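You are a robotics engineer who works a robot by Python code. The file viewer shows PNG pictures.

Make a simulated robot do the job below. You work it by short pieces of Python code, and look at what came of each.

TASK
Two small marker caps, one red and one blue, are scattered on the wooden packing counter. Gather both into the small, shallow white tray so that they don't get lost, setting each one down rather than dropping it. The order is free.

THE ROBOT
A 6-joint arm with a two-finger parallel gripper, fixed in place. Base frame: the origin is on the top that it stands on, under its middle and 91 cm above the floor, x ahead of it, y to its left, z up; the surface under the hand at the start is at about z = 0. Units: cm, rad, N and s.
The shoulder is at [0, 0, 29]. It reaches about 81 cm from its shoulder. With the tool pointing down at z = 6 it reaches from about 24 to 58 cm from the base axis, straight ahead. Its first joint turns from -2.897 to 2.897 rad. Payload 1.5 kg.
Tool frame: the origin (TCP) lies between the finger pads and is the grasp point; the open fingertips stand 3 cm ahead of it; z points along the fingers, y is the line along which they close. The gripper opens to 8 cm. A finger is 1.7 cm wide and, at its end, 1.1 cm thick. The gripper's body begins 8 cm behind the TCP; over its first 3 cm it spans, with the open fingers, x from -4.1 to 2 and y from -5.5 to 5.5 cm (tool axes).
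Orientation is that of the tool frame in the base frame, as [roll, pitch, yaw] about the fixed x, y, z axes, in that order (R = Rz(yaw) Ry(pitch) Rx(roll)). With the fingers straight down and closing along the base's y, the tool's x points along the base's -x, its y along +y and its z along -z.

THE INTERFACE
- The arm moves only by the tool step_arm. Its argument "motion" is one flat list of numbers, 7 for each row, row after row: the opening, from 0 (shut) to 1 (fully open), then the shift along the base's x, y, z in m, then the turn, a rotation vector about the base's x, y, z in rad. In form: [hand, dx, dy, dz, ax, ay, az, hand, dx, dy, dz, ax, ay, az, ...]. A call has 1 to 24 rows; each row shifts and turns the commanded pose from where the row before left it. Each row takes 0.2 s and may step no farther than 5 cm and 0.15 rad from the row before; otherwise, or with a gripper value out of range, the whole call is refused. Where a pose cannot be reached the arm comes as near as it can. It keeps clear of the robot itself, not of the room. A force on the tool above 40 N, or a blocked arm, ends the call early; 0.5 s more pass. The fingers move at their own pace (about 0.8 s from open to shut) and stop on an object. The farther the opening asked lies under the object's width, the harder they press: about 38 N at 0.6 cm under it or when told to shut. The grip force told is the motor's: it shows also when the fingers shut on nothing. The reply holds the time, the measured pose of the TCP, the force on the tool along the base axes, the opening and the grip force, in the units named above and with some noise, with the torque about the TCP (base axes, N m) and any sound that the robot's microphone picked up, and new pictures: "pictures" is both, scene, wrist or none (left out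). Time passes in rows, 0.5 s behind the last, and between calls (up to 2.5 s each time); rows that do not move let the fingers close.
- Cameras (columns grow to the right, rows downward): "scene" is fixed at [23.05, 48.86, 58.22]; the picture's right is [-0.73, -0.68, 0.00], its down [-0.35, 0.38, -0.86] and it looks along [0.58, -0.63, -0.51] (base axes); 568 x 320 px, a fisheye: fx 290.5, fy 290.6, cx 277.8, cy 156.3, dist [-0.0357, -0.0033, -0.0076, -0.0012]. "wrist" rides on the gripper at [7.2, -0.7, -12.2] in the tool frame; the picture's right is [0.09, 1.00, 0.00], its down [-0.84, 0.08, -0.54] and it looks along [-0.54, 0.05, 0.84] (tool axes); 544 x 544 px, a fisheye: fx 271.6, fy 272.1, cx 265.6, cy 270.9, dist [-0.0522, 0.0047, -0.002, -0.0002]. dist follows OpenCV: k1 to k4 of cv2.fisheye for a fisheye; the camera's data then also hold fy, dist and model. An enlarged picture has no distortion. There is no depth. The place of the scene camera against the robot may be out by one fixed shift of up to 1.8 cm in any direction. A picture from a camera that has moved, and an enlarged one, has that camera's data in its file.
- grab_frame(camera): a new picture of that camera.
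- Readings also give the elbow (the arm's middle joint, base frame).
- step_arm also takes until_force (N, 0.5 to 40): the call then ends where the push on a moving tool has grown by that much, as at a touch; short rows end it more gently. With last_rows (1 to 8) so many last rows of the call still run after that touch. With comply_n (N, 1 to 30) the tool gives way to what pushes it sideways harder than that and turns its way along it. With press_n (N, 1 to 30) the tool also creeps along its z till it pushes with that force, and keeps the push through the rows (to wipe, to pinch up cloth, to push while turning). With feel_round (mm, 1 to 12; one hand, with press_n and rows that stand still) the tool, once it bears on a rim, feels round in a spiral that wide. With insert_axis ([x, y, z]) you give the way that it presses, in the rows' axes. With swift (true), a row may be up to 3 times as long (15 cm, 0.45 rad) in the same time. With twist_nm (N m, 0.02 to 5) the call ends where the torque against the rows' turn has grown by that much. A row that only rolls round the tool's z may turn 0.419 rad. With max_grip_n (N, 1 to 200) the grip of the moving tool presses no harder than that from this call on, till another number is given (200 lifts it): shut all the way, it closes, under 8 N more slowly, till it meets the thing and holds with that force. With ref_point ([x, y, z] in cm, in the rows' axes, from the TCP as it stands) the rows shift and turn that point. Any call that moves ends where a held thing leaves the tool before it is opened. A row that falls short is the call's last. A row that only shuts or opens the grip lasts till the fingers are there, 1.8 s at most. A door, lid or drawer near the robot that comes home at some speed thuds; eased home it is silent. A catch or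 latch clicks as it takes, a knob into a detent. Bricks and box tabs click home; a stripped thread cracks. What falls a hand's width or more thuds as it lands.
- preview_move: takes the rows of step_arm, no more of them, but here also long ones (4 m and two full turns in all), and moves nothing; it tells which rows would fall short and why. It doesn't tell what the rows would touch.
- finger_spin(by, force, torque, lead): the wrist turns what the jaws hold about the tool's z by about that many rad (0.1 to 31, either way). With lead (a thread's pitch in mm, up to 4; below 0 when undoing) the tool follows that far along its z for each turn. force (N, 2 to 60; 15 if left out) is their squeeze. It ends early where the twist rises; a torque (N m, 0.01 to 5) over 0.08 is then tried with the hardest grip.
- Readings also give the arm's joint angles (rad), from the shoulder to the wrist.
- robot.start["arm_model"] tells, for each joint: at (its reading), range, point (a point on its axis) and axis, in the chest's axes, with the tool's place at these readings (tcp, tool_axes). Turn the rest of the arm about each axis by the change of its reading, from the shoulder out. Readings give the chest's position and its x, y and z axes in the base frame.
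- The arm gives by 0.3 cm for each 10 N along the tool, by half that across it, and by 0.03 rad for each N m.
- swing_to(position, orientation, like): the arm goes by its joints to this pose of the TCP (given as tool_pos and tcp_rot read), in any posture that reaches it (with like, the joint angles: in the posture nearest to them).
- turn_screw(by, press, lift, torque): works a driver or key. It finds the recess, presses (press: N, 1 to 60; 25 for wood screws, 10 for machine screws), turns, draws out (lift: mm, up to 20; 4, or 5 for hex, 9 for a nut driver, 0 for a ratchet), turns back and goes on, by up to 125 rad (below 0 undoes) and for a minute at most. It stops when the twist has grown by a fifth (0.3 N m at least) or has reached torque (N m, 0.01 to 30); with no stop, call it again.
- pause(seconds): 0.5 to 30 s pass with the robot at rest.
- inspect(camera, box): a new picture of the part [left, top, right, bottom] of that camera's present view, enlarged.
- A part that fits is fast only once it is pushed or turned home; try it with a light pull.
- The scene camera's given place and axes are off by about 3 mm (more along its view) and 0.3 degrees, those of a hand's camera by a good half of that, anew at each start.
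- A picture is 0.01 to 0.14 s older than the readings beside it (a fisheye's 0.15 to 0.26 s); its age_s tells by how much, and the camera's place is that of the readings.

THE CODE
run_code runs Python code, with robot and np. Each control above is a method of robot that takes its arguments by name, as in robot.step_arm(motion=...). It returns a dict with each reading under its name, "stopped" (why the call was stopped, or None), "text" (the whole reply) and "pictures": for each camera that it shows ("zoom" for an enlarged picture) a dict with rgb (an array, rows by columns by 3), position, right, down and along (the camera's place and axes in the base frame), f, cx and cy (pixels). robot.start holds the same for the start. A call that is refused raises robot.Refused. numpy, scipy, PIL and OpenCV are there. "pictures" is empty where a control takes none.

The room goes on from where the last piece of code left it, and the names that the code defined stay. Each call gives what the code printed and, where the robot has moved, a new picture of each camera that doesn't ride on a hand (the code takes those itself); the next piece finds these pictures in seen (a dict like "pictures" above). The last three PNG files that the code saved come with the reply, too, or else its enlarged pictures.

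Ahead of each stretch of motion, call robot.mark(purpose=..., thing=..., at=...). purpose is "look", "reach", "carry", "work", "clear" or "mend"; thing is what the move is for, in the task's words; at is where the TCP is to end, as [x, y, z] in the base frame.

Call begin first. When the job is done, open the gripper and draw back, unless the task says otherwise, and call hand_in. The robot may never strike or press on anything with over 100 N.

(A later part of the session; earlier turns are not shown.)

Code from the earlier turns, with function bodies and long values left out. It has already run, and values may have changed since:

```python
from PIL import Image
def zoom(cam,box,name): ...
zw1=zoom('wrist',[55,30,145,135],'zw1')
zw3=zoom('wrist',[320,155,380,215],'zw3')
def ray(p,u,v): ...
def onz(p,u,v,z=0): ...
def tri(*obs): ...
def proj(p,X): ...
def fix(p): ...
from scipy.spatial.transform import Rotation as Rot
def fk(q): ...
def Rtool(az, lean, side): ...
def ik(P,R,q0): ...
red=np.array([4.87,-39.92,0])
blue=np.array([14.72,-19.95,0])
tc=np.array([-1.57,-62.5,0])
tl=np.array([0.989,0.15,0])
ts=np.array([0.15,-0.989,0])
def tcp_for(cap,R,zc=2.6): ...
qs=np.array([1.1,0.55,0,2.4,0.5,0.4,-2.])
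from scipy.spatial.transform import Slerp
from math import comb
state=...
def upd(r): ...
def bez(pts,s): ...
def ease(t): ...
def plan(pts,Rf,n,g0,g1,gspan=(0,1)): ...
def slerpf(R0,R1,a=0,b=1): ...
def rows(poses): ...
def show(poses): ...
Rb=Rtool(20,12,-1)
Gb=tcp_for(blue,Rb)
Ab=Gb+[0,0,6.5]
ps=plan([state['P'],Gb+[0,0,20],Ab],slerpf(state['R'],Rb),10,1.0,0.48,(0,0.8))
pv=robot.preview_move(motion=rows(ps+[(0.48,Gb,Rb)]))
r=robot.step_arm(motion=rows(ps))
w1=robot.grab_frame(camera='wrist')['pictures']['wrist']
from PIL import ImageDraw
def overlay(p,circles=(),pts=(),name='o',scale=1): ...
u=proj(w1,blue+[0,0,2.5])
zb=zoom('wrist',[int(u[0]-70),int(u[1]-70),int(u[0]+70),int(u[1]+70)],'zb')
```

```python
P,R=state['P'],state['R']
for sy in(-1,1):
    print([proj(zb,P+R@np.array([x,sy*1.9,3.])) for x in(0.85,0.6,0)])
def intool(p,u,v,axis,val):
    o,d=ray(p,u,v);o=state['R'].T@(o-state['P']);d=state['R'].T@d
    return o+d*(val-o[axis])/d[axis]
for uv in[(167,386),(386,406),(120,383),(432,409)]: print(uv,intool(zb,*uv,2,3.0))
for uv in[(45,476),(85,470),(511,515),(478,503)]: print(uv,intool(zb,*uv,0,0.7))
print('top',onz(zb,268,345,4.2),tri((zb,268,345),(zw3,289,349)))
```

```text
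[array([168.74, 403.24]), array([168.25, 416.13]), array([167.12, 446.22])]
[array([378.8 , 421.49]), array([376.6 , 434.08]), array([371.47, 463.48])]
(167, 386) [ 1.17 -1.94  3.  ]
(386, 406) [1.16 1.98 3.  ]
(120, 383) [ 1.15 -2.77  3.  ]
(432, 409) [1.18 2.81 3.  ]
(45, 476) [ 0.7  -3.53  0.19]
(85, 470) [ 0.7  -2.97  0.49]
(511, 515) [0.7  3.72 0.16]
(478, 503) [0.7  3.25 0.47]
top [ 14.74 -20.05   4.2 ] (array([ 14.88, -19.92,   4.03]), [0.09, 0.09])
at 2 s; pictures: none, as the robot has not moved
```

```python
blue=np.array([14.74,-20.03,0])
Gb=tcp_for(blue,Rb,2.8)
robot.mark(purpose='reach',thing='blue marker cap',at=[float(x) for x in Gb])
ps=plan([state['P'],Gb],slerpf(state['R'],Rb),6,0.48,0.48)
r=robot.step_arm(motion=rows(ps)+[0.48,0,0,0,0,0,0]+[0.0,0,0,0,0,0,0],max_grip_n=12);upd(r);print(r['text'])
w2=robot.grab_frame(camera='wrist')['pictures']['wrist']
zb2=zoom('wrist',[190,170,350,330],'zb2')
zs=zoom('scene',[435,210,485,260],'zs')
```

```text
pos [14.42, -20.3, 4.45] rot [-3.141, 0.216, -2.793] F [-0.4, 0.0, 0.0] gap 1.8 grip 10.2 q [1.143, 0.513, 0.0, 2.496, 1.025, 0.279, -2.641] stopped None
clock: 6.0
tool_pos: [14.42, -20.3, 4.45]
tcp_rot: [-3.141, 0.216, -2.793]
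contact_force: [-0.4, 0.0, 0.0]
mean force: [0.02, -0.02, 0.02]
wrist_torque: [-0.04, 0.0, -0.02]
finger_gap: 1.8
grip_force: 10.2
joint angles: [1.143, 0.513, 0.0, 2.496, 1.025, 0.279, -2.641]
elbow: [7.35, -15.99, 53.81]
joints allow a turn about the tool's z of: [5.585, -0.349]
chest position: [0.04, 0.08, 28.93]
chest axes: [[1.0, 0.0, 0.0], [0.0, 1.0, 0.0], [0.0, 0.0, 1.0]]
zb2 {'position': [5.64, -24.18, 14.57], 'right': [-0.4227, 0.9061, -0.0212], 'down': [0.6329, 0.3119, 0.7087], 'along': [0.6488, 0.2861, -0.7051], 'f': 841.6, 'cx': 255.7, 'cy': 346.9, 'age_s': 0.238} (544, 544, 3)
zs {'position': [23.05, 48.86, 58.22], 'right': [-0.7336, -0.6795, 0.0], 'down': [-0.3495, 0.3773, -0.8576], 'along': [0.5828, -0.6292, -0.5143], 'f': 1668.2, 'cx': -1032.6, 'cy': -292.8, 'age_s': 0.237} (568, 568, 3)
at 6 s; pictures: scene, zb2.png, zs.png
```

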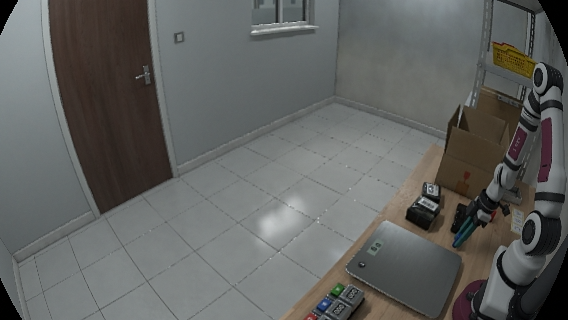

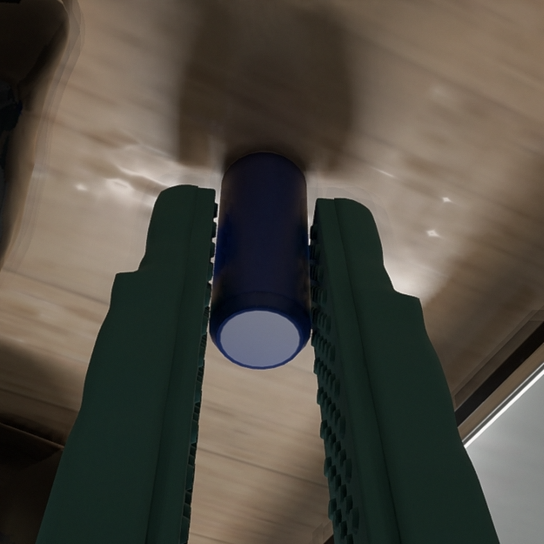

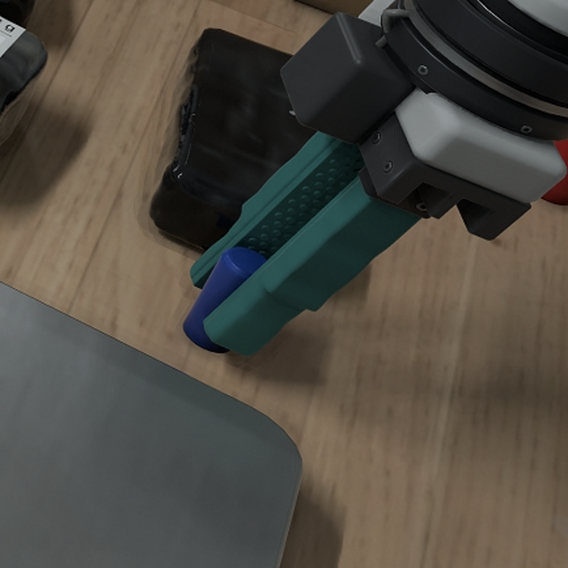

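```python
Pg,Rg=state['P'].copy(),state['R'].copy()
cap_in_tool=Rg.T@(blue-Pg);print(cap_in_tool)
hand=[np.array([x,y,z]) for x in(-4.1,2) for y in(-5.5,5.5) for z in(-8,-11)]+[np.array([5*np.cos(a),5*np.sin(a),z]) for a in np.arange(0,6.28,0.5) for z in(-12,-16)]+[np.array([x,y,z]) for x in(6,10) for y in(-3,3) for z in(-11,-15)]
def dbox(X,lo=np.array([7.9,-72,0]),hi=np.array([31,-46.8,24.7])): return np.linalg.norm(np.maximum(0,np.maximum(lo-X,X-hi)))
def show(poses):
    q=state['q'];m=np.array(rows(poses)).reshape(-1,7)
    for (g,P,R),r in zip(poses,m):
        q,e=ik(P,R,q);pts=fk(q)[2]
        arm=min(dbox(pts[i]+(pts[i+1]-pts[i])*s) for i in(3,4,5) for s in np.linspace(0,1,6))
        print(round(g,2),P,'step %.1f %.3f'%(100*np.linalg.norm(r[1:4]),np.linalg.norm(r[4:])),q,round(e,2),'hand-box %.1f arm axis-box %.1f'%(min(dbox(P+R@h) for h in hand),arm))
def yawf(R0,ang,a=0,b=1): return lambda e:Rot.from_rotvec([0,0,np.radians(ang)*np.clip((e-a)/(b-a),0,1)]).as_matrix()@R0
pb=tc+1.6*tl-1.8*ts+[0,0,0.25]
Rf=yawf(Rg,-100,0.04,0.95);Rpb=Rf(1);Tb=pb-Rpb@cap_in_tool;print(pb,Tb)
ps=plan([Pg,Pg+[0,0,16],[-5,-26,19],[-3.5,-48,15],Tb+[0,0,9],Tb+[0,0,4.5]],Rf,20,0,0)
show(ps)
print(robot.preview_move(motion=rows(ps+[(0,Tb,Rpb)]))['text'])
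```

```text
[0.57 0.15 4.43]
[ -0.26 -60.48   0.25] [ -0.47 -60.12   4.7 ]
0.0 [ 14.37 -20.31   5.67] step 1.2 0.000 [ 1.15  0.45  0.    2.5   0.82  0.32 -2.46] 0.0 hand-box 19.8 arm axis-box 25.0
0.0 [ 14.14 -20.4    7.35] step 1.7 0.025 [ 1.16  0.38  0.    2.5   0.66  0.37 -2.3 ] 0.0 hand-box 19.8 arm axis-box 25.1
0.0 [ 13.55 -20.63   9.37] step 2.1 0.074 [ 1.19  0.29  0.    2.51  0.52  0.43 -2.13] 0.0 hand-box 19.8 arm axis-box 25.3
0.0 [ 12.43 -21.18  11.54] step 2.5 0.087 [ 1.24  0.2   0.    2.51  0.39  0.51 -2.  ] 0.0 hand-box 19.5 arm axis-box 25.2
0.0 [ 10.73 -22.2   13.53] step 2.8 0.099 [ 1.32  0.13  0.    2.49  0.28  0.6  -1.91] 0.0 hand-box 18.9 arm axis-box 24.7
0.0 [  8.63 -23.81  15.09] step 3.1 0.108 [ 1.41  0.09  0.    2.45  0.21  0.68 -1.87] 0.0 hand-box 17.4 arm axis-box 23.9
0.0 [  6.39 -26.01  16.12] step 3.3 0.116 [ 1.51  0.1   0.    2.39  0.17  0.74 -1.83] 0.0 hand-box 15.0 arm axis-box 22.8
0.0 [  4.29 -28.7   16.66] step 3.5 0.121 [ 1.58  0.14  0.    2.31  0.14  0.77 -1.77] 0.0 hand-box 12.5 arm axis-box 21.4
0.0 [  2.46 -31.76  16.82] step 3.6 0.125 [ 1.64  0.21  0.    2.21  0.12  0.79 -1.69] 0.0 hand-box 10.7 arm axis-box 19.8
0.0 [  0.99 -35.07  16.69] step 3.6 0.127 [ 1.67  0.29  0.    2.09  0.1   0.8  -1.58] 0.0 hand-box 9.7 arm axis-box 18.1
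0.0 [ -0.12 -38.5   16.35] step 3.6 0.127 [ 1.68  0.37  0.    1.97  0.07  0.82 -1.44] 0.0 hand-box 9.9 arm axis-box 16.3
0.0 [ -0.89 -41.96  15.88] step 3.6 0.125 [ 1.68  0.46  0.    1.84  0.04  0.83 -1.3 ] 0.0 hand-box 7.8 arm axis-box 14.7
0.0 [ -1.34 -45.34  15.31] step 3.5 0.121 [ 1.67  0.56  0.    1.71 -0.    0.85 -1.15] 0.0 hand-box 4.6 arm axis-box 13.3
0.0 [ -1.53 -48.58  14.68] step 3.3 0.116 [ 1.66  0.65  0.    1.57 -0.05  0.89 -1.  ] 0.0 hand-box 3.5 arm axis-box 12.3
0.0 [ -1.52 -51.59  13.98] step 3.1 0.108 [ 1.65  0.74  0.    1.42 -0.1   0.93 -0.86] 0.0 hand-box 3.5 arm axis-box 11.7
0.0 [ -1.35 -54.3   13.24] step 2.8 0.099 [ 1.63  0.84  0.    1.27 -0.15  0.98 -0.73] 0.0 hand-box 3.3 arm axis-box 11.0
0.0 [ -1.09 -56.65  12.41] step 2.5 0.087 [ 1.62  0.93  0.    1.12 -0.2   1.04 -0.62] 0.0 hand-box 3.1 arm axis-box 10.2
0.0 [ -0.8  -58.53  11.47] step 2.1 0.074 [ 1.6   1.02  0.    0.97 -0.24  1.1  -0.54] 0.0 hand-box 2.9 arm axis-box 9.5
0.0 [ -0.55 -59.76  10.34] step 1.7 0.006 [ 1.6   1.09  0.    0.86 -0.26  1.14 -0.53] 0.0 hand-box 2.6 arm axis-box 9.0
0.0 [ -0.47 -60.12   9.2 ] step 1.2 0.000 [ 1.59  1.13  0.    0.83 -0.26  1.14 -0.53] 0.0 hand-box 2.5 arm axis-box 8.9
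every row is in reach
at 6 s; pictures: scene
```

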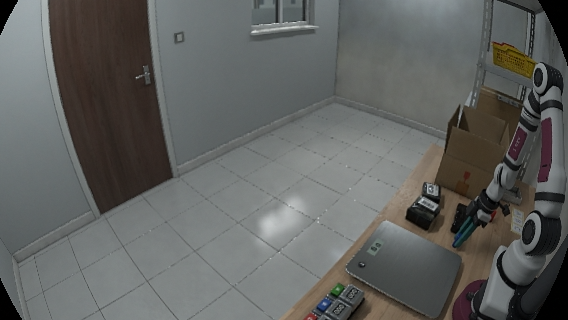

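```python
ps=plan([Pg,Pg+[0,0,14],[-5,-26,15.5],[-3.5,-48,13],Tb+[0,0,8],Tb+[0,0,4.5]],Rf,19,0,0)
m=np.array(rows(ps)).reshape(-1,7);print(np.linalg.norm(m[:,1:4],axis=1).max(),np.linalg.norm(m[:,4:],axis=1).max(),min(dbox(P+R@h) for g,P,R in ps for h in hand))
robot.mark(purpose='carry',thing='blue marker cap',at=[float(x) for x in Tb])
r=robot.step_arm(motion=rows(ps),max_grip_n=12);upd(r)
w3=robot.grab_frame(camera='wrist')['pictures']['wrist']
rim=[(-6.55,-67.71,2.85),(-8.15,-59.08,2.85),(3.46,-57.33,2.85),(4.95,-65.94,2.85)]
overlay(w3,name='w3',scale=2,pts=rim)
zt=zoom('wrist',[140,110,400,370],'zt')
zs=zoom('scene',[480,140,545,210],'zs')
```

```text
0.03659563081411033 0.13366049618825848 2.5496370295929127
pos [-0.63, -59.94, 8.91] rot [-3.141, 0.209, 1.745] F [-0.2, 0.4, 0.4] gap 1.8 grip 10.1 q [1.595, 1.129, 0.0, 0.843, -0.258, 1.129, -0.531] stopped None
zt {'position': [-2.83, -50.63, 19.32], 'right': [0.9649, 0.2621, -0.0209], 'down': [0.2002, -0.6812, 0.7042], 'along': [0.1703, -0.6836, -0.7097], 'f': 432.5, 'cx': 260.1, 'cy': 348.5, 'age_s': 0.219} (544, 544, 3)
zs {'position': [23.05, 48.86, 58.22], 'right': [-0.7336, -0.6795, 0.0], 'down': [-0.3495, 0.3773, -0.8576], 'along': [0.5828, -0.6292, -0.5143], 'f': 931.9, 'cx': -802.7, 'cy': 187.0, 'age_s': 0.251} (568, 568, 3)
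at 10 s; pictures: scene, w3.png, zt.png, zs.png
```

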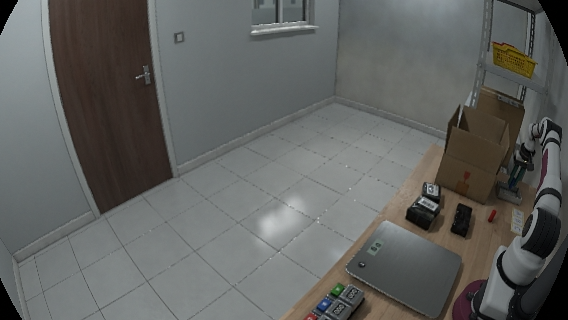

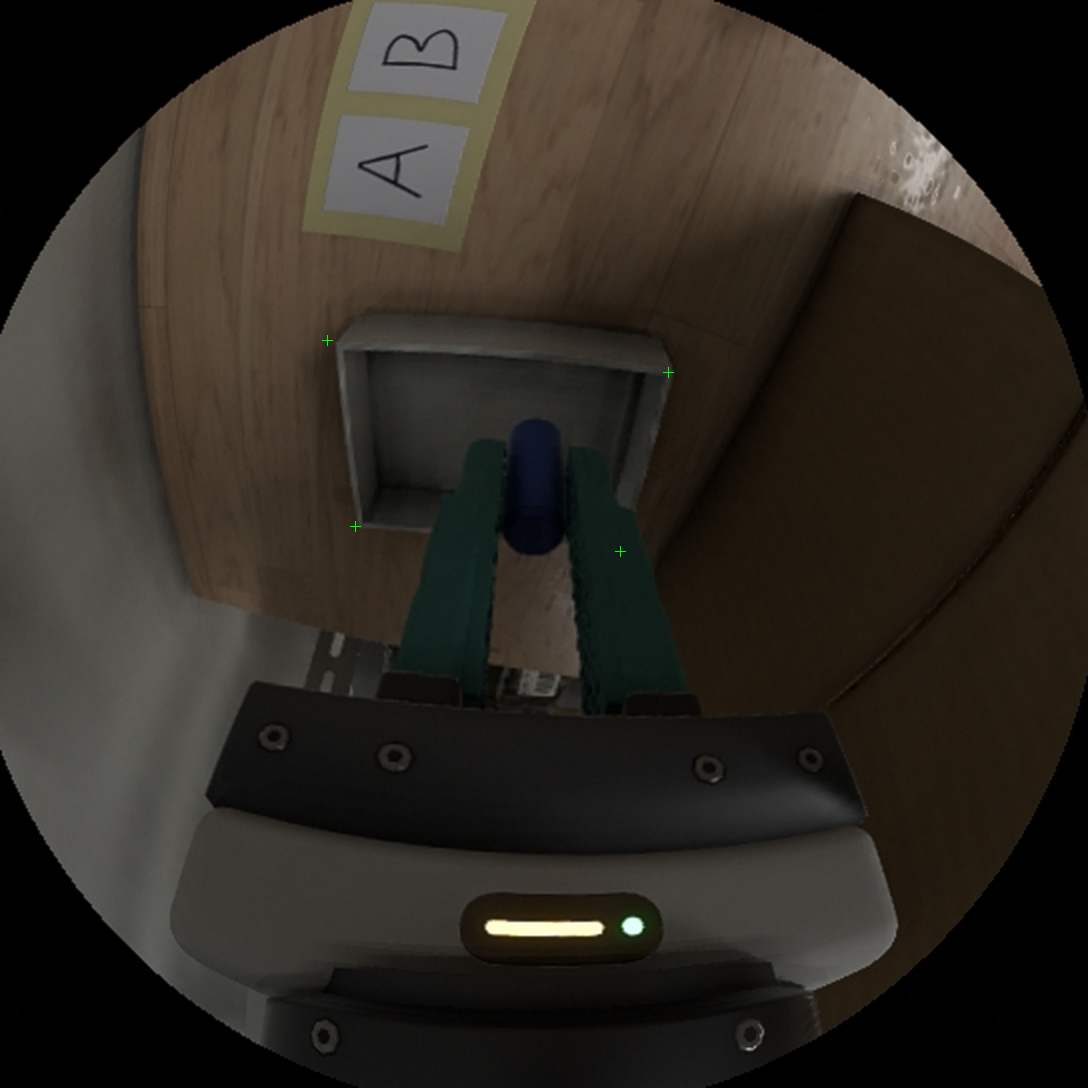

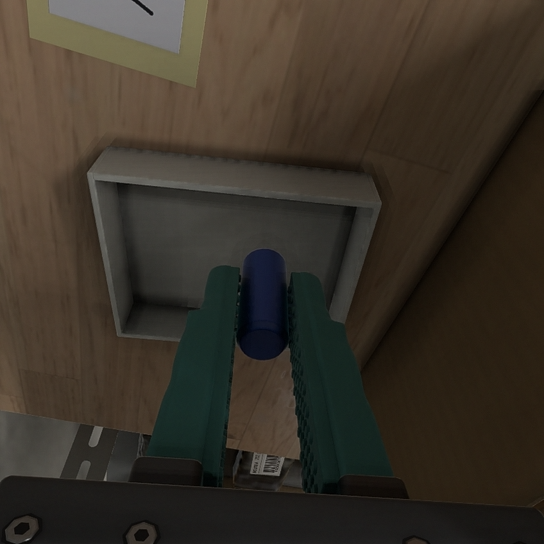

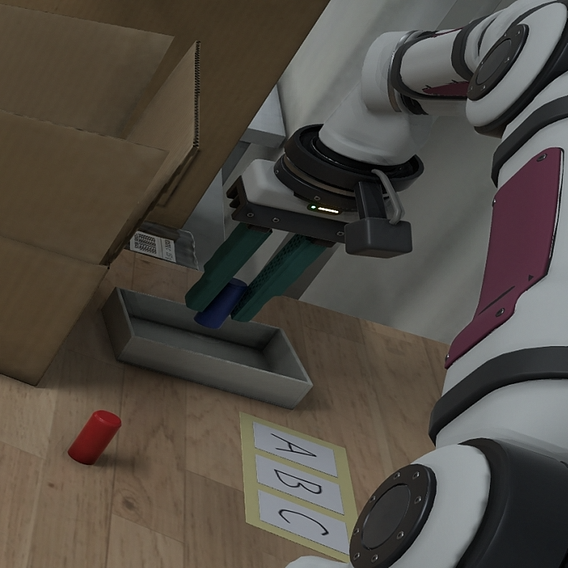

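```python
for uv in[(88,174),(382,204),(117,336)]: print(uv,onz(zt,*uv,2.8))
print('floor corner',onz(zt,134,305,0.3),tri((zt,134,305),(zw1,311,269)))
print(tri((zt,88,174),(zw1,380,222)),tri((zt,382,204),(zw1,464,444)),tri((zt,117,336),(zw1,258,238)))
print('bottom corners',onz(zt,107,147,0),onz(zt,372,174,0))
print('cap now',state['P']+state['R']@cap_in_tool)
```

```text
(88, 174) [ -7.77 -59.23   2.8 ]
(382, 204) [  3.69 -57.27   2.8 ]
(117, 336) [ -6.37 -67.78   2.8 ]
floor corner [ -6.05 -67.61   0.3 ] (array([ -5.38, -64.24,   3.92]), [0.11, 0.11])
(array([ -7.7 , -58.63,   3.74]), [0.24, 0.24]) (array([  3.43, -56.98,   3.37]), [0.06, 0.06]) (array([ -6.2 , -66.57,   4.14]), [0.16, 0.16])
bottom corners [ -7.79 -59.24   0.  ] [  3.73 -57.22   0.  ]
cap now [ -0.43 -60.27   4.46]
at 10 s; pictures: none, as the robot has not moved
```

```python
tc=np.array([-1.34,-62.52,0]);tl=np.array([0.986,0.167,0]);ts=np.array([0.167,-0.986,0])
pb=tc+1.6*tl-1.8*ts+[0,0,0.3]
now=state['P']+state['R']@cap_in_tool
d=pb-now;print(d)
def lower(d,g=0):
    H=-d[2]-0.45
    n=int(np.ceil((H-0.5)/0.5));steps=[(H-0.5)/n]*n+[0.3,0.2]+[0.1]*10
    m=[]
    for i,s in enumerate(steps):
        f=1/4 if i<4 else 0
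        m+=[g,d[0]*f/100,d[1]*f/100,-s/100,0,0,0]
    return [float(x) for x in m]
robot.mark(purpose='carry',thing='blue marker cap',at=[float(x) for x in state['P']+d])
r=robot.step_arm(motion=lower(d),until_force=2.5,max_grip_n=12);upd(r);print(r['text'])
print('cap now',state['P']+state['R']@cap_in_tool)
zt2=zoom('wrist',[160,120,380,340],'zt2')
zs=zoom('scene',[490,170,530,210],'zs')
```

```text
[ 0.36 -0.21 -4.16]
pos [-0.08, -60.24, 4.68] rot [-3.14, 0.212, 1.747] F [0.1, -0.5, 0.8] gap 1.8 grip 10.6 q [1.587, 1.22, 0.0, 0.817, -0.232, 1.049, -0.501] stopped stopped in row 18: the force on the tool changed by as much as was asked; the commanded pose now lies on the row's line, as far along as the tool got
clock: 14.4
tool_pos: [-0.08, -60.24, 4.68]
tcp_rot: [-3.14, 0.212, 1.747]
contact_force: [0.1, -0.5, 0.8]
wrist_torque: [-0.02, 0.02, 0.03]
finger_gap: 1.8
grip_force: 10.6
joint angles: [1.587, 1.22, 0.0, 0.817, -0.232, 1.049, -0.501]
elbow: [-0.95, -29.39, 36.54]
joints allow a turn about the tool's z of: [3.491, -2.443]
chest position: [0.04, 0.08, 28.93]
chest axes: [[1.0, 0.0, 0.0], [0.0, 1.0, 0.0], [0.0, 0.0, 1.0]]
stopped in row 18: the force on the tool changed by as much as was asked; the commanded pose now lies on the row's line, as far along as the tool got
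cap now [  0.12 -60.58   0.23]
zt2 {'position': [-2.29, -50.93, 14.79], 'right': [0.9647, 0.2628, -0.0211], 'down': [0.2002, -0.678, 0.7073], 'along': [0.1716, -0.6865, -0.7065], 'f': 542.4, 'cx': 259.1, 'cy': 383.1, 'age_s': 0.222} (544, 544, 3)
zs {'position': [23.05, 48.86, 58.22], 'right': [-0.7336, -0.6795, 0.0], 'down': [-0.3495, 0.3773, -0.8576], 'along': [0.5828, -0.6292, -0.5143], 'f': 1558.4, 'cx': -1445.5, 'cy': 22.9, 'age_s': 0.255} (568, 568, 3)
at 14 s; pictures: scene, zt2.png, zs.png
```

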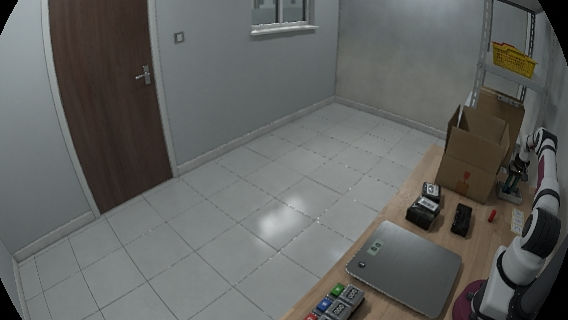

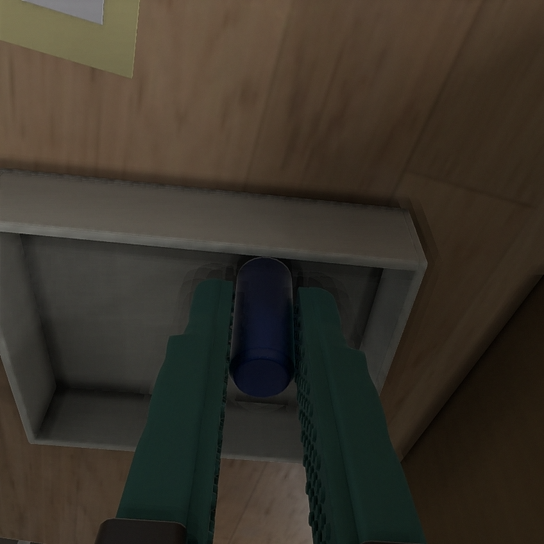

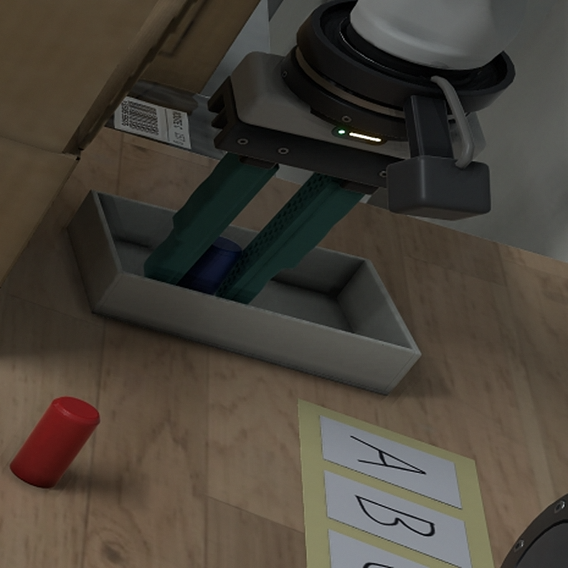

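```python
blue_set=state['P']+state['R']@cap_in_tool
Rr=Rtool(-40,20,-1);Gr=tcp_for(red,Rr,2.8);Ar=Gr+[0,0,6.0]
P0=state['P'].copy()
ps=plan([P0,P0+[0,0,11],P0+[-1.5,1,9],[-1,-44,13],Gr+[0,0,9.5],Ar],slerpf(state['R'],Rr,0.2,0.97),14,0.4,0.48,(0.3,0.8))
show(ps)
print(robot.preview_move(motion=rows(ps+[(0.48,Gr,Rr)]))['text'])
print(min(dbox(Gr+Rr@h) for h in hand))
```

```text
0.4 [ -0.09 -60.24   5.69] step 1.0 0.000 [ 1.59  1.2   0.    0.81 -0.24  1.08 -0.51] 0.0 hand-box 2.2 arm axis-box 8.5
0.4 [ -0.12 -60.2    7.19] step 1.5 0.000 [ 1.59  1.17  0.    0.82 -0.25  1.11 -0.52] 0.0 hand-box 2.2 arm axis-box 8.6
0.4 [ -0.2  -60.01   9.1 ] step 1.9 0.000 [ 1.59  1.13  0.    0.83 -0.26  1.14 -0.53] 0.0 hand-box 2.3 arm axis-box 8.6
0.4 [ -0.37 -59.28  11.21] step 2.2 0.027 [ 1.6   1.06  0.    0.91 -0.25  1.14 -0.56] 0.0 hand-box 2.4 arm axis-box 9.1
0.4 [ -0.52 -57.35  12.72] step 2.5 0.079 [ 1.61  0.94  0.    1.08 -0.19  1.05 -0.65] 0.0 hand-box 2.6 arm axis-box 10.0
0.42 [ -0.44 -54.75  13.27] step 2.7 0.084 [ 1.62  0.83  0.    1.28 -0.1   0.95 -0.75] 0.0 hand-box 2.6 arm axis-box 10.4
0.43 [ -0.15 -52.02  13.4 ] step 2.7 0.087 [ 1.63  0.74  0.    1.45 -0.02  0.85 -0.87] 0.0 hand-box 2.4 arm axis-box 10.6
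0.45 [  0.34 -49.31  13.35] step 2.8 0.087 [ 1.64  0.66  0.    1.61  0.08  0.77 -1.  ] 0.0 hand-box 2.0 arm axis-box 10.6
0.46 [  0.99 -46.73  13.19] step 2.7 0.084 [ 1.64  0.6   0.    1.74  0.17  0.7  -1.14] 0.0 hand-box 2.5 arm axis-box 10.9
0.48 [  1.78 -44.36  12.96] step 2.5 0.079 [ 1.64  0.55  0.    1.85  0.26  0.65 -1.27] 0.0 hand-box 4.9 arm axis-box 11.5
0.48 [  2.66 -42.32  12.61] step 2.3 0.071 [ 1.64  0.51  0.    1.95  0.35  0.6  -1.4 ] 0.0 hand-box 6.1 arm axis-box 12.2
0.48 [  3.56 -40.72  12.06] step 1.9 0.061 [ 1.63  0.49  0.    2.02  0.44  0.57 -1.52] 0.0 hand-box 6.9 arm axis-box 12.7
0.48 [  4.28 -39.78  11.16] step 1.5 0.047 [ 1.62  0.49  0.    2.06  0.52  0.53 -1.63] 0.0 hand-box 6.7 arm axis-box 13.0
0.48 [  4.48 -39.59  10.21] step 1.0 0.004 [ 1.61  0.52  0.    2.07  0.58  0.5  -1.67] 0.0 hand-box 6.5 arm axis-box 13.0
every row is in reach
6.514552104554533
at 14 s; pictures: scene
```

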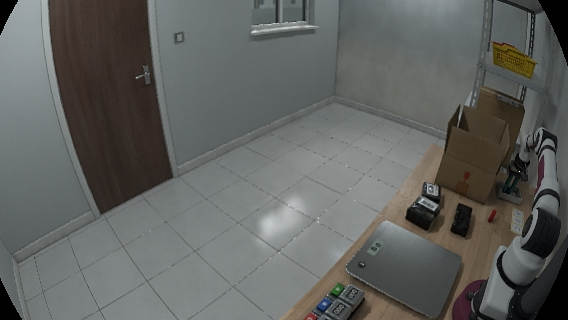

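```python
robot.mark(purpose='clear',thing='blue marker cap',at=[float(x) for x in P0])
r=robot.step_arm(motion=[0.4,0,0,0,0,0,0]);print(r['finger_gap'],r['contact_force'],r['stopped'])
assert r['finger_gap']>2.8
robot.mark(purpose='reach',thing='red marker cap',at=[float(x) for x in Gr])
ps=plan([P0,P0+[0,0,11],P0+[-2,1,9],[-1.8,-44,13],Gr+[0,0,9.5],Ar],slerpf(state['R'],Rr,0.2,0.97),14,0.4,0.48,(0.3,0.8))
r=robot.step_arm(motion=rows(ps));upd(r)
w4=robot.grab_frame(camera='wrist')['pictures']['wrist']
u=proj(w4,red+[0,0,2.5]);print(u)
zr=zoom('wrist',[int(u[0]-70),int(u[1]-70),int(u[0]+70),int(u[1]+70)],'zr')
zs=zoom('scene',[480,170,535,225],'zs')
overlay(zr,[(red+[0,0,4.1],0.9),(red,0.9)],name='zro',scale=2)
```

```text
3.22 [0.1, 0.6, -0.2] None
pos [4.27, -39.54, 10.29] rot [-3.137, 0.35, 2.44] F [1.0, -0.1, -0.5] gap 3.93 grip 0.1 q [1.614, 0.51, 0.0, 2.08, 0.592, 0.49, -1.677] stopped None
[269.32 184.7 ]
zr {'position': [-4.32, -33.01, 19.14], 'right': [0.5774, 0.8157, -0.0363], 'down': [0.5093, -0.325, 0.7968], 'along': [0.6382, -0.4785, -0.6031], 'f': 867.4, 'cx': 258.0, 'cy': 597.8, 'age_s': 0.214} (544, 544, 3)
zs {'position': [23.05, 48.86, 58.22], 'right': [-0.7336, -0.6795, 0.0], 'down': [-0.3495, 0.3773, -0.8576], 'along': [0.5828, -0.6292, -0.5143], 'f': 1115.2, 'cx': -960.0, 'cy': 47.3, 'age_s': 0.246} (568, 568, 3)
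at 18 s; pictures: scene, zr.png, zs.png, zro.png
```

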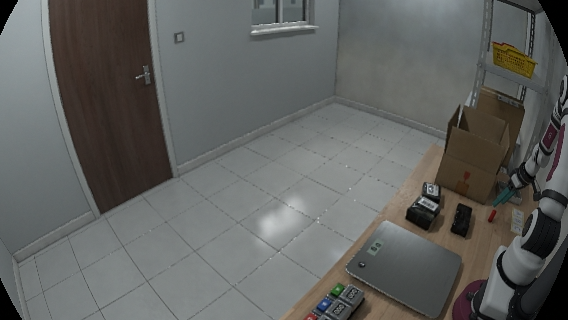

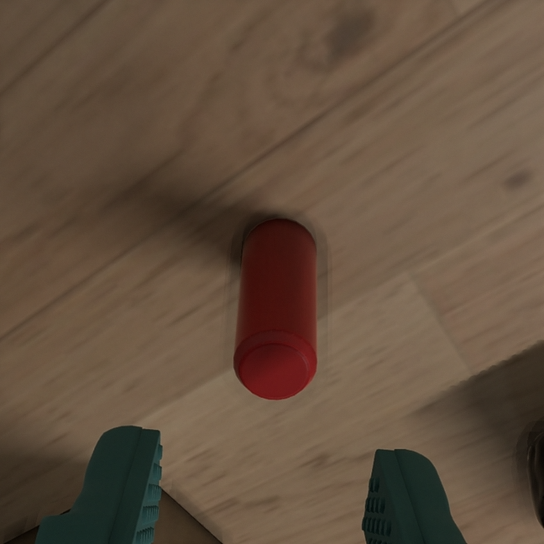

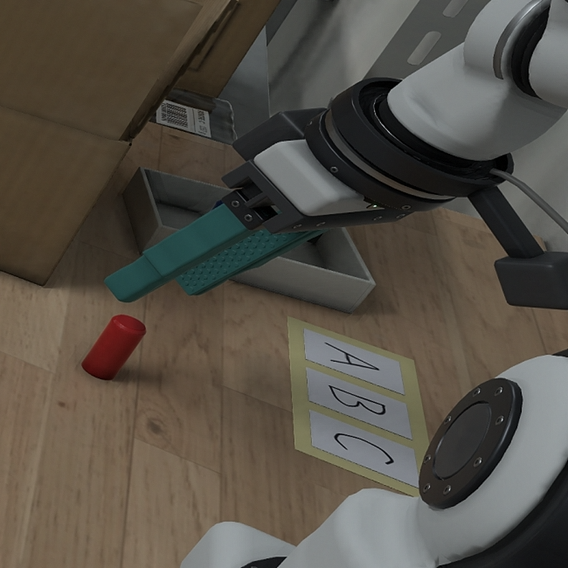

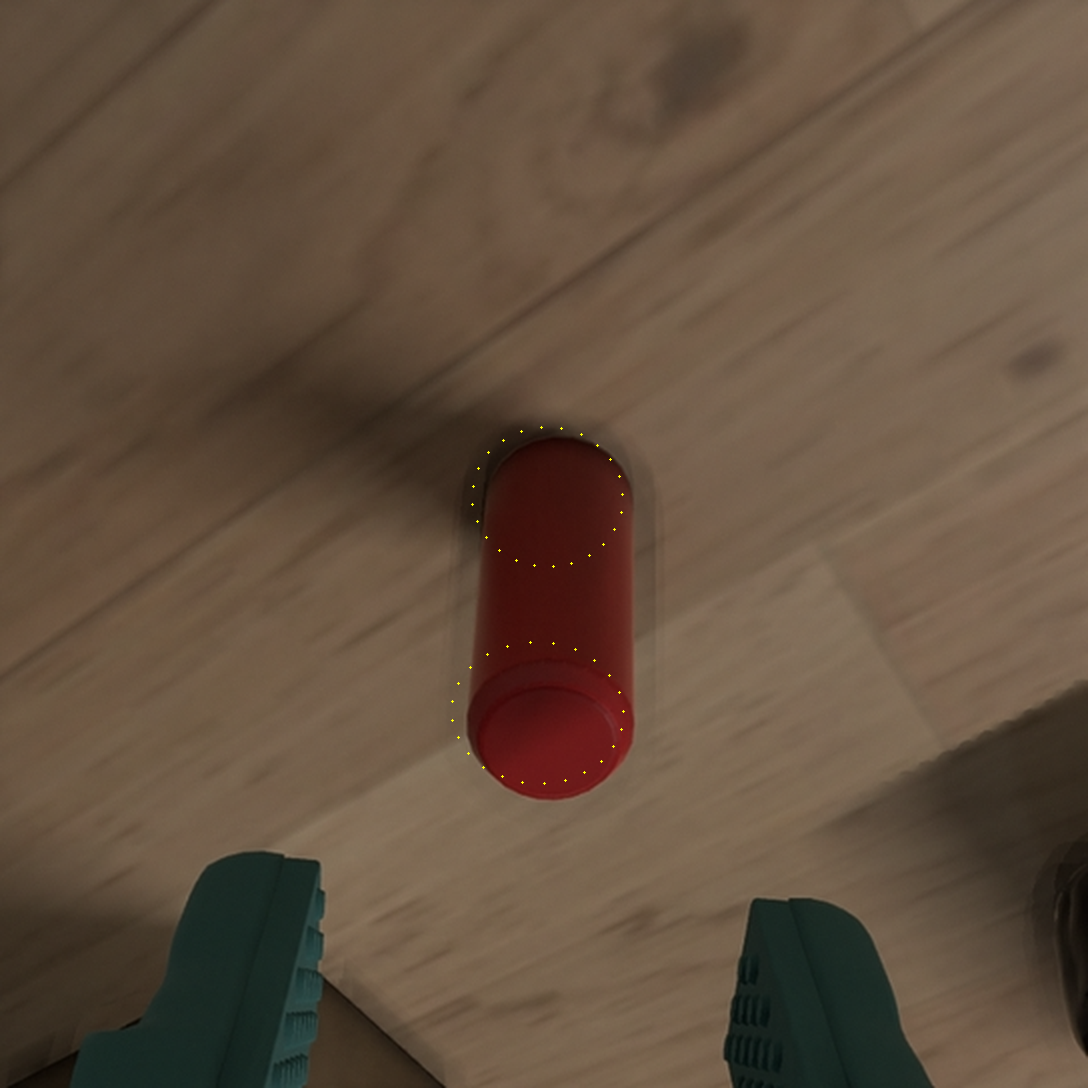

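```python
e=onz(zr,275,364,4.1);print(e)
red=np.array([e[0],e[1],0])-0.05*np.array([np.cos(np.radians(-40)),np.sin(np.radians(-40)),0])
Gr=tcp_for(red,Rr,2.8)
robot.mark(purpose='reach',thing='red marker cap',at=[float(x) for x in Gr])
ps=plan([state['P'],Gr+[0,0,3],Gr],slerpf(state['R'],Rr),6,0.48,0.48)
r=robot.step_arm(motion=rows(ps)+[0.48,0,0,0,0,0,0]+[0.0,0,0,0,0,0,0],max_grip_n=12);upd(r);print(Gr,r.get('mean force'))
zr2=zoom('wrist',[190,170,350,330],'zr2')
zs=zoom('scene',[480,175,530,225],'zs')
```

```text
[  5.09 -39.9    4.1 ]
pos [4.79, -39.46, 4.11] rot [3.138, 0.35, 2.446] F [0.6, 0.2, 1.0] gap 1.82 grip 10.0 q [1.606, 0.693, 0.0, 2.072, 0.965, 0.368, -2.009] stopped None
[  4.66 -39.54   4.21] [0.12, 0.15, -0.06]
zr2 {'position': [-4.07, -32.95, 12.95], 'right': [0.5703, 0.8208, -0.0293], 'down': [0.5096, -0.3255, 0.7965], 'along': [0.6443, -0.4693, -0.6039], 'f': 841.6, 'cx': 255.7, 'cy': 346.9, 'age_s': 0.232} (544, 544, 3)
zs {'position': [23.05, 48.86, 58.22], 'right': [-0.7336, -0.6795, 0.0], 'down': [-0.3495, 0.3773, -0.8576], 'along': [0.5828, -0.6292, -0.5143], 'f': 1259.4, 'cx': -1085.2, 'cy': 8.7, 'age_s': 0.231} (568, 568, 3)
at 22 s; pictures: scene, zr2.png, zs.png
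```

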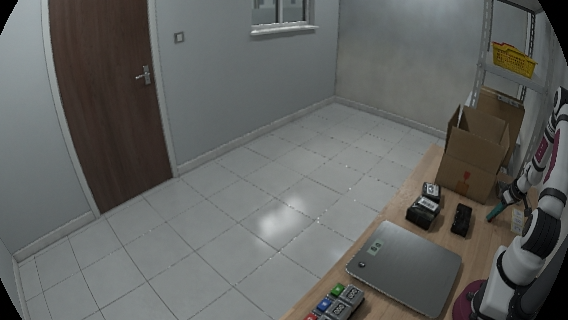

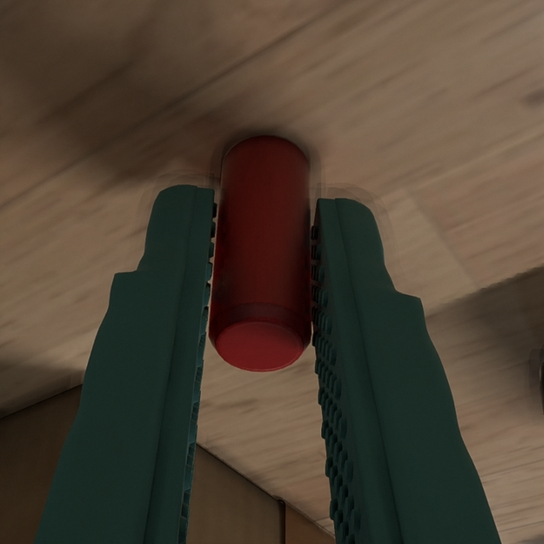

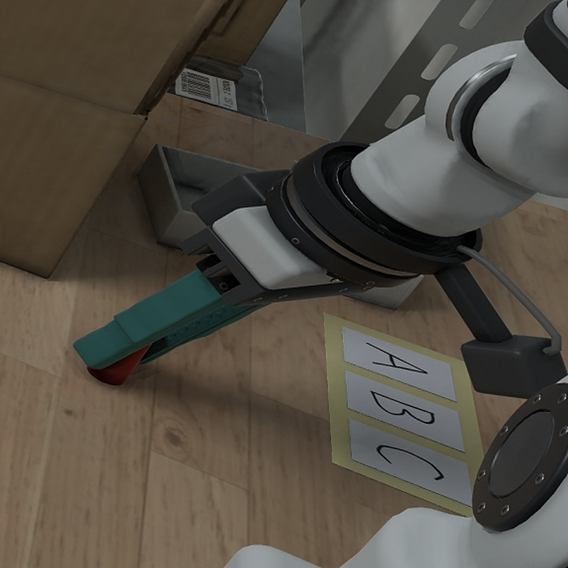

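```python
Pg,Rg=state['P'].copy(),state['R'].copy()
cap_in_tool=Rg.T@(red-Pg);print(cap_in_tool)
pr=tc-2.1*tl+1.0*ts+[0,0,0.25]
Rf=yawf(Rg,-41,0.08,0.9);Rpr=Rf(1);Tr=pr-Rpr@cap_in_tool;print(pr,Tr)
ps=plan([Pg,Pg+[0,0,10],[-3.5,-43,14],[-4,-55,13],Tr+[0,0,8],Tr+[0,0,4.5]],Rf,14,0,0)
show(ps)
pv=robot.preview_move(motion=rows(ps+[(0,Tr,Rpr)]))['text'];print(pv)
assert 'every row is in reach' in pv and min(dbox(P+R@h) for g,P,R in ps for h in hand)>2.5
robot.mark(purpose='carry',thing='red marker cap',at=[float(x) for x in Tr])
r=robot.step_arm(motion=rows(ps),max_grip_n=12);upd(r)
zt3=zoom('wrist',[150,100,410,360],'zt3')
zs=zoom('scene',[490,165,535,210],'zs')
```

```text
[ 0.97 -0.16  4.02]
[ -3.24 -63.86   0.25] [ -3.18 -63.38   4.36]
0.0 [  4.75 -39.48   5.24] step 1.1 0.000 [ 1.61  0.66  0.    2.07  0.87  0.39 -1.92] 0.0 hand-box 6.3 arm axis-box 12.9
0.0 [  4.49 -39.62   6.91] step 1.7 0.005 [ 1.61  0.61  0.    2.07  0.76  0.42 -1.82] 0.0 hand-box 6.5 arm axis-box 13.0
0.0 [  3.81 -40.07   8.9 ] step 2.2 0.057 [ 1.62  0.56  0.    2.06  0.64  0.45 -1.67] 0.0 hand-box 7.3 arm axis-box 13.1
0.0 [  2.55 -41.18  10.78] step 2.5 0.067 [ 1.65  0.52  0.    2.02  0.52  0.5  -1.52] 0.0 hand-box 7.2 arm axis-box 13.1
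0.0 [  0.99 -43.1   12.09] step 2.8 0.075 [ 1.68  0.53  0.    1.95  0.41  0.55 -1.39] 0.0 hand-box 6.5 arm axis-box 13.1
0.0 [ -0.47 -45.63  12.76] step 3.0 0.080 [ 1.69  0.57  0.    1.84  0.32  0.6  -1.26] 0.0 hand-box 4.6 arm axis-box 12.9
0.0 [ -1.61 -48.49  12.98] step 3.1 0.082 [ 1.7   0.63  0.    1.71  0.24  0.64 -1.12] 0.0 hand-box 4.2 arm axis-box 12.8
0.0 [ -2.43 -51.48  12.92] step 3.1 0.082 [ 1.7   0.7   0.    1.57  0.16  0.69 -0.98] 0.0 hand-box 4.9 arm axis-box 12.9
0.0 [ -2.94 -54.42  12.66] step 3.0 0.080 [ 1.69  0.78  0.    1.42  0.08  0.74 -0.85] 0.0 hand-box 5.3 arm axis-box 13.0
0.0 [ -3.22 -57.19  12.25] step 2.8 0.075 [ 1.68  0.87  0.    1.26 -0.    0.8  -0.73] 0.0 hand-box 5.6 arm axis-box 12.8
0.0 [ -3.31 -59.66  11.68] step 2.5 0.067 [ 1.67  0.97  0.    1.1  -0.07  0.87 -0.63] 0.0 hand-box 5.6 arm axis-box 12.4
0.0 [ -3.28 -61.68  10.93] step 2.2 0.045 [ 1.66  1.06  0.    0.94 -0.13  0.94 -0.56] 0.0 hand-box 5.6 arm axis-box 12.1
0.0 [ -3.21 -63.02   9.91] step 1.7 0.000 [ 1.65  1.14  0.    0.81 -0.15  1.   -0.57] 0.0 hand-box 5.5 arm axis-box 12.0
0.0 [ -3.18 -63.38   8.86] step 1.1 0.000 [ 1.65  1.18  0.    0.77 -0.15  1.   -0.57] 0.0 hand-box 5.5 arm axis-box 12.0
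every row is in reach
pos [-2.91, -63.39, 8.89] rot [3.137, 0.352, 1.725] F [0.2, -0.4, 0.6] gap 1.82 grip 9.5 q [1.644, 1.176, 0.0, 0.78, -0.152, 0.988, -0.553] stopped None
zt3 {'position': [-5.18, -52.71, 17.64], 'right': [0.9705, 0.2394, -0.0286], 'down': [0.1665, -0.5798, 0.7976], 'along': [0.1743, -0.7788, -0.6025], 'f': 418.6, 'cx': 233.4, 'cy': 373.9, 'age_s': 0.234} (544, 544, 3)
zs {'position': [23.05, 48.86, 58.22], 'right': [-0.7336, -0.6795, 0.0], 'down': [-0.3495, 0.3773, -0.8576], 'along': [0.5828, -0.6292, -0.5143], 'f': 1349.5, 'cx': -1250.4, 'cy': 68.4, 'age_s': 0.233} (568, 568, 3)
at 25 s; pictures: scene, zt3.png, zs.png
```

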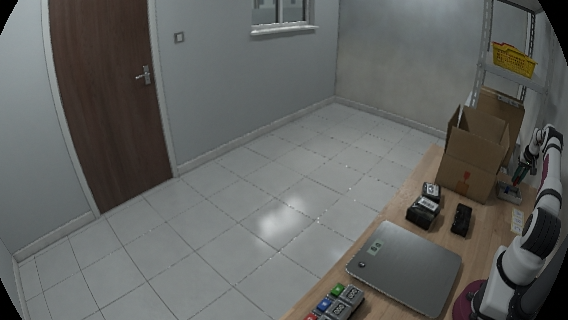

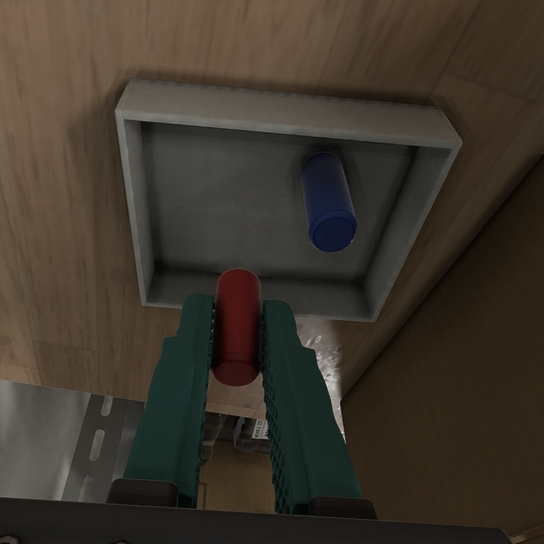

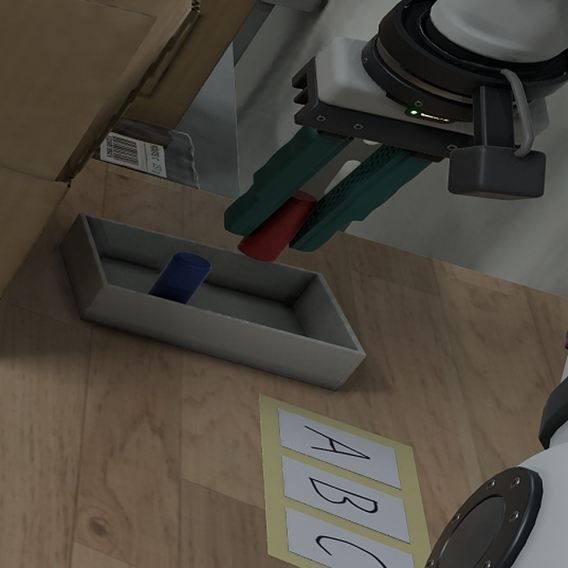

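```python
C=[onz(zt3,*uv,2.8) for uv in[(115,109),(463,141),(375,322),(141,305)]];print(np.array(C))
tc2=np.mean(C,0);tc2[2]=0
def ls(X): return np.array([(X-tc2)@tl,(X-tc2)@ts,X[2]])
print('blue',ls(onz(zt3,333,231,4.35)))
now=state['P']+state['R']@cap_in_tool;print('red',ls(now),'tcp',ls(state['P']))
print([ls(c) for c in C])
```

```text
[[ -7.96 -59.19   2.8 ]
 [  3.4  -57.25   2.8 ]
 [  4.88 -65.77   2.8 ]
 [ -6.55 -67.73   2.8 ]]
blue [ 1.92 -1.58  4.35]
red [-1.63  1.14  4.78] tcp [-1.48  0.67  8.89]
[array([-5.76, -4.32,  2.8 ]), array([ 5.76, -4.33,  2.8 ]), array([5.8 , 4.32, 2.8 ]), array([-5.8 ,  4.34,  2.8 ])]
at 25 s; pictures: none, as the robot has not moved
```

```python
pr=tc2-2.0*tl+1.1*ts+[0,0,0.2]
d=pr-now;print(d)
robot.mark(purpose='carry',thing='red marker cap',at=[float(x) for x in state['P']+d])
r=robot.step_arm(motion=lower(d),until_force=2.5,max_grip_n=12);upd(r)
print('cap now',ls(state['P']+state['R']@cap_in_tool))
zt4=zoom('wrist',[160,90,420,350],'zt4')
zs=zoom('scene',[490,170,530,210],'zs')
```

```text
[-0.37 -0.03 -4.58]
pos [-3.41, -63.43, 4.31] rot [3.137, 0.354, 1.728] F [-1.1, 0.7, 0.3] gap 1.82 grip 9.3 q [1.655, 1.265, 0.0, 0.761, -0.113, 0.904, -0.555] stopped stopped in row 16: the force on the tool changed by as much as was asked; the commanded pose now lies on the row's line, as far along as the tool got
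cap now [-2.13  1.1   0.2 ]
zt4 {'position': [-5.7, -52.75, 13.21], 'right': [0.9696, 0.2429, -0.0286], 'down': [0.1682, -0.5773, 0.799], 'along': [0.1776, -0.7796, -0.6006], 'f': 401.3, 'cx': 206.5, 'cy': 399.2, 'age_s': 0.213} (544, 544, 3)
zs {'position': [23.05, 48.86, 58.22], 'right': [-0.7336, -0.6795, 0.0], 'down': [-0.3495, 0.3773, -0.8576], 'along': [0.5828, -0.6292, -0.5143], 'f': 1558.4, 'cx': -1445.5, 'cy': 22.9, 'age_s': 0.245} (568, 568, 3)
at 29 s; pictures: scene, zt4.png, zs.png
```

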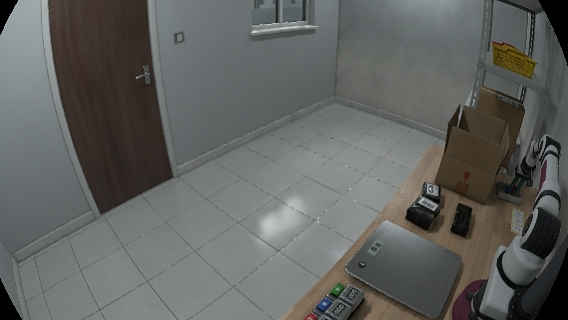

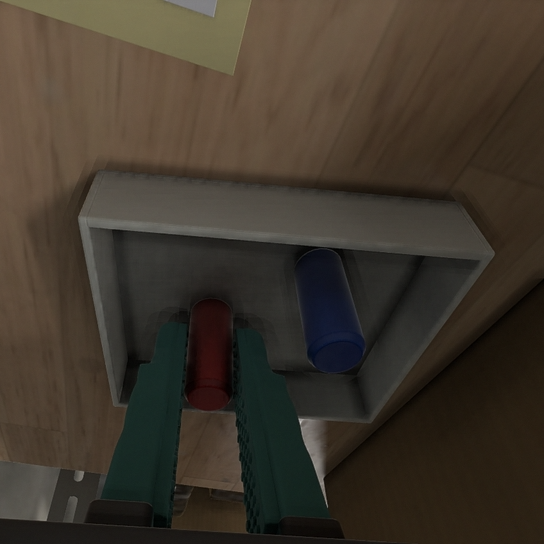

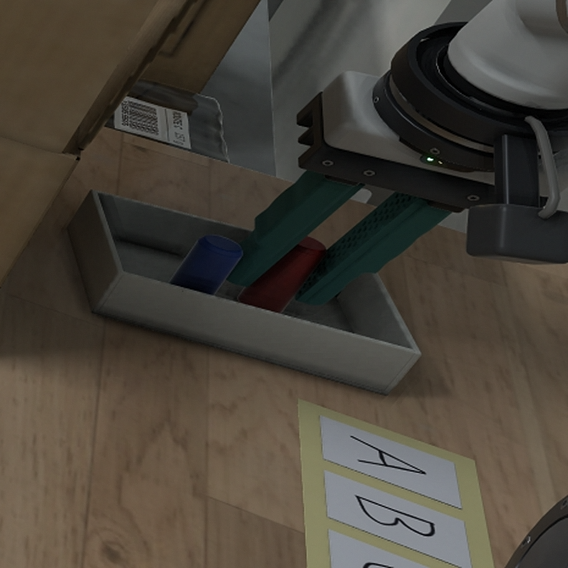

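```python
P0=state['P'].copy();E=np.array([-4.2,-54.,20.])
ps=plan([P0,P0+[0,0,10],P0+[0,1,13],E],slerpf(state['R'],state['R']),10,0.38,1.0,(0.4,1.0))
show(ps)
robot.mark(purpose='clear',thing='red marker cap',at=[float(x) for x in E])
r=robot.step_arm(motion=[0.38,0,0,0,0,0,0]);print(r['finger_gap'],r['contact_force'],r['stopped'])
assert r['finger_gap']>2.7
r=robot.step_arm(motion=rows(ps));upd(r);print(r['text'])
w5=robot.grab_frame(camera='wrist')['pictures']['wrist']
u=proj(w5,tc2+[0,0,1.5])
zt5=zoom('wrist',[int(u[0]-75),int(u[1]-75),int(u[0]+75),int(u[1]+75)],'zt5')
zs=zoom('scene',[490,170,530,210],'zs')
zsA=zoom('scene',[400,140,530,260],'zsA')
```

```text
0.38 [ -3.41 -63.43   5.4 ] step 1.1 0.000 [ 1.66  1.25  0.    0.76 -0.12  0.92 -0.56] 0.0 hand-box 5.7 arm axis-box 12.2
0.38 [ -3.41 -63.39   7.12] step 1.7 0.000 [ 1.66  1.21  0.    0.77 -0.13  0.95 -0.56] 0.0 hand-box 5.7 arm axis-box 12.2
0.38 [ -3.42 -63.28   9.33] step 2.2 0.000 [ 1.66  1.16  0.    0.79 -0.15  0.99 -0.57] 0.0 hand-box 5.8 arm axis-box 12.2
0.38 [ -3.43 -62.94  11.83] step 2.5 0.000 [ 1.66  1.11  0.    0.81 -0.16  1.03 -0.58] 0.0 hand-box 5.8 arm axis-box 12.4
0.48 [ -3.49 -62.14  14.38] step 2.7 0.000 [ 1.66  1.03  0.    0.87 -0.17  1.05 -0.58] 0.0 hand-box 5.8 arm axis-box 13.0
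0.62 [ -3.61 -60.61  16.57] step 2.7 0.000 [ 1.66  0.93  0.    0.99 -0.16  1.03 -0.59] 0.0 hand-box 6.0 arm axis-box 14.0
0.75 [ -3.78 -58.61  18.08] step 2.5 0.000 [ 1.67  0.83  0.    1.13 -0.14  0.99 -0.59] 0.0 hand-box 6.5 arm axis-box 14.9
0.86 [ -3.96 -56.64  19.04] step 2.2 0.000 [ 1.68  0.75  0.    1.25 -0.12  0.94 -0.59] 0.0 hand-box 7.1 arm axis-box 15.6
0.95 [ -4.1  -55.03  19.66] step 1.7 0.000 [ 1.69  0.68  0.    1.34 -0.1   0.91 -0.59] 0.0 hand-box 7.5 arm axis-box 16.0
1.0 [ -4.2 -54.   20. ] step 1.1 0.000 [ 1.69  0.64  0.    1.4  -0.09  0.89 -0.6 ] 0.0 hand-box 7.7 arm axis-box 16.3
3.0 [0.0, -0.1, 0.2] None
pos [-4.33, -53.99, 19.89] rot [3.134, 0.354, 1.724] F [0.7, -0.4, -0.3] gap 8.02 grip 0.1 q [1.691, 0.641, 0.0, 1.408, -0.084, 0.881, -0.599] stopped None
clock: 31.6
tool_pos: [-4.33, -53.99, 19.89]
tcp_rot: [3.134, 0.354, 1.724]
contact_force: [0.7, -0.4, -0.3]
wrist_torque: [-0.04, -0.04, -0.03]
finger_gap: 8.02
grip_force: 0.1
joint angles: [1.691, 0.641, 0.0, 1.408, -0.084, 0.881, -0.599]
elbow: [-2.35, -20.52, 51.12]
joints allow a turn about the tool's z of: [3.491, -2.269]
chest position: [0.04, 0.08, 28.93]
chest axes: [[1.0, 0.0, 0.0], [0.0, 1.0, 0.0], [0.0, 0.0, 1.0]]
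zt5 {'position': [-6.63, -43.13, 28.68], 'right': [0.9706, 0.2396, -0.0251], 'down': [0.1637, -0.5792, 0.7985], 'along': [0.1768, -0.7792, -0.6015], 'f': 819.1, 'cx': 243.2, 'cy': 555.4, 'age_s': 0.236} (544, 544, 3)
zs {'position': [23.05, 48.86, 58.22], 'right': [-0.7336, -0.6795, 0.0], 'down': [-0.3495, 0.3773, -0.8576], 'along': [0.5828, -0.6292, -0.5143], 'f': 1558.4, 'cx': -1445.5, 'cy': 22.9, 'age_s': 0.235} (568, 568, 3)
zsA {'position': [23.05, 48.86, 58.22], 'right': [-0.7336, -0.6795, 0.0], 'down': [-0.3495, 0.3773, -0.8576], 'along': [0.5828, -0.6292, -0.5143], 'f': 605.4, 'cx': -273.2, 'cy': 135.8, 'age_s': 0.235} (568, 568, 3)
at 32 s; pictures: scene, zt5.png, zs.png, zsA.png
```

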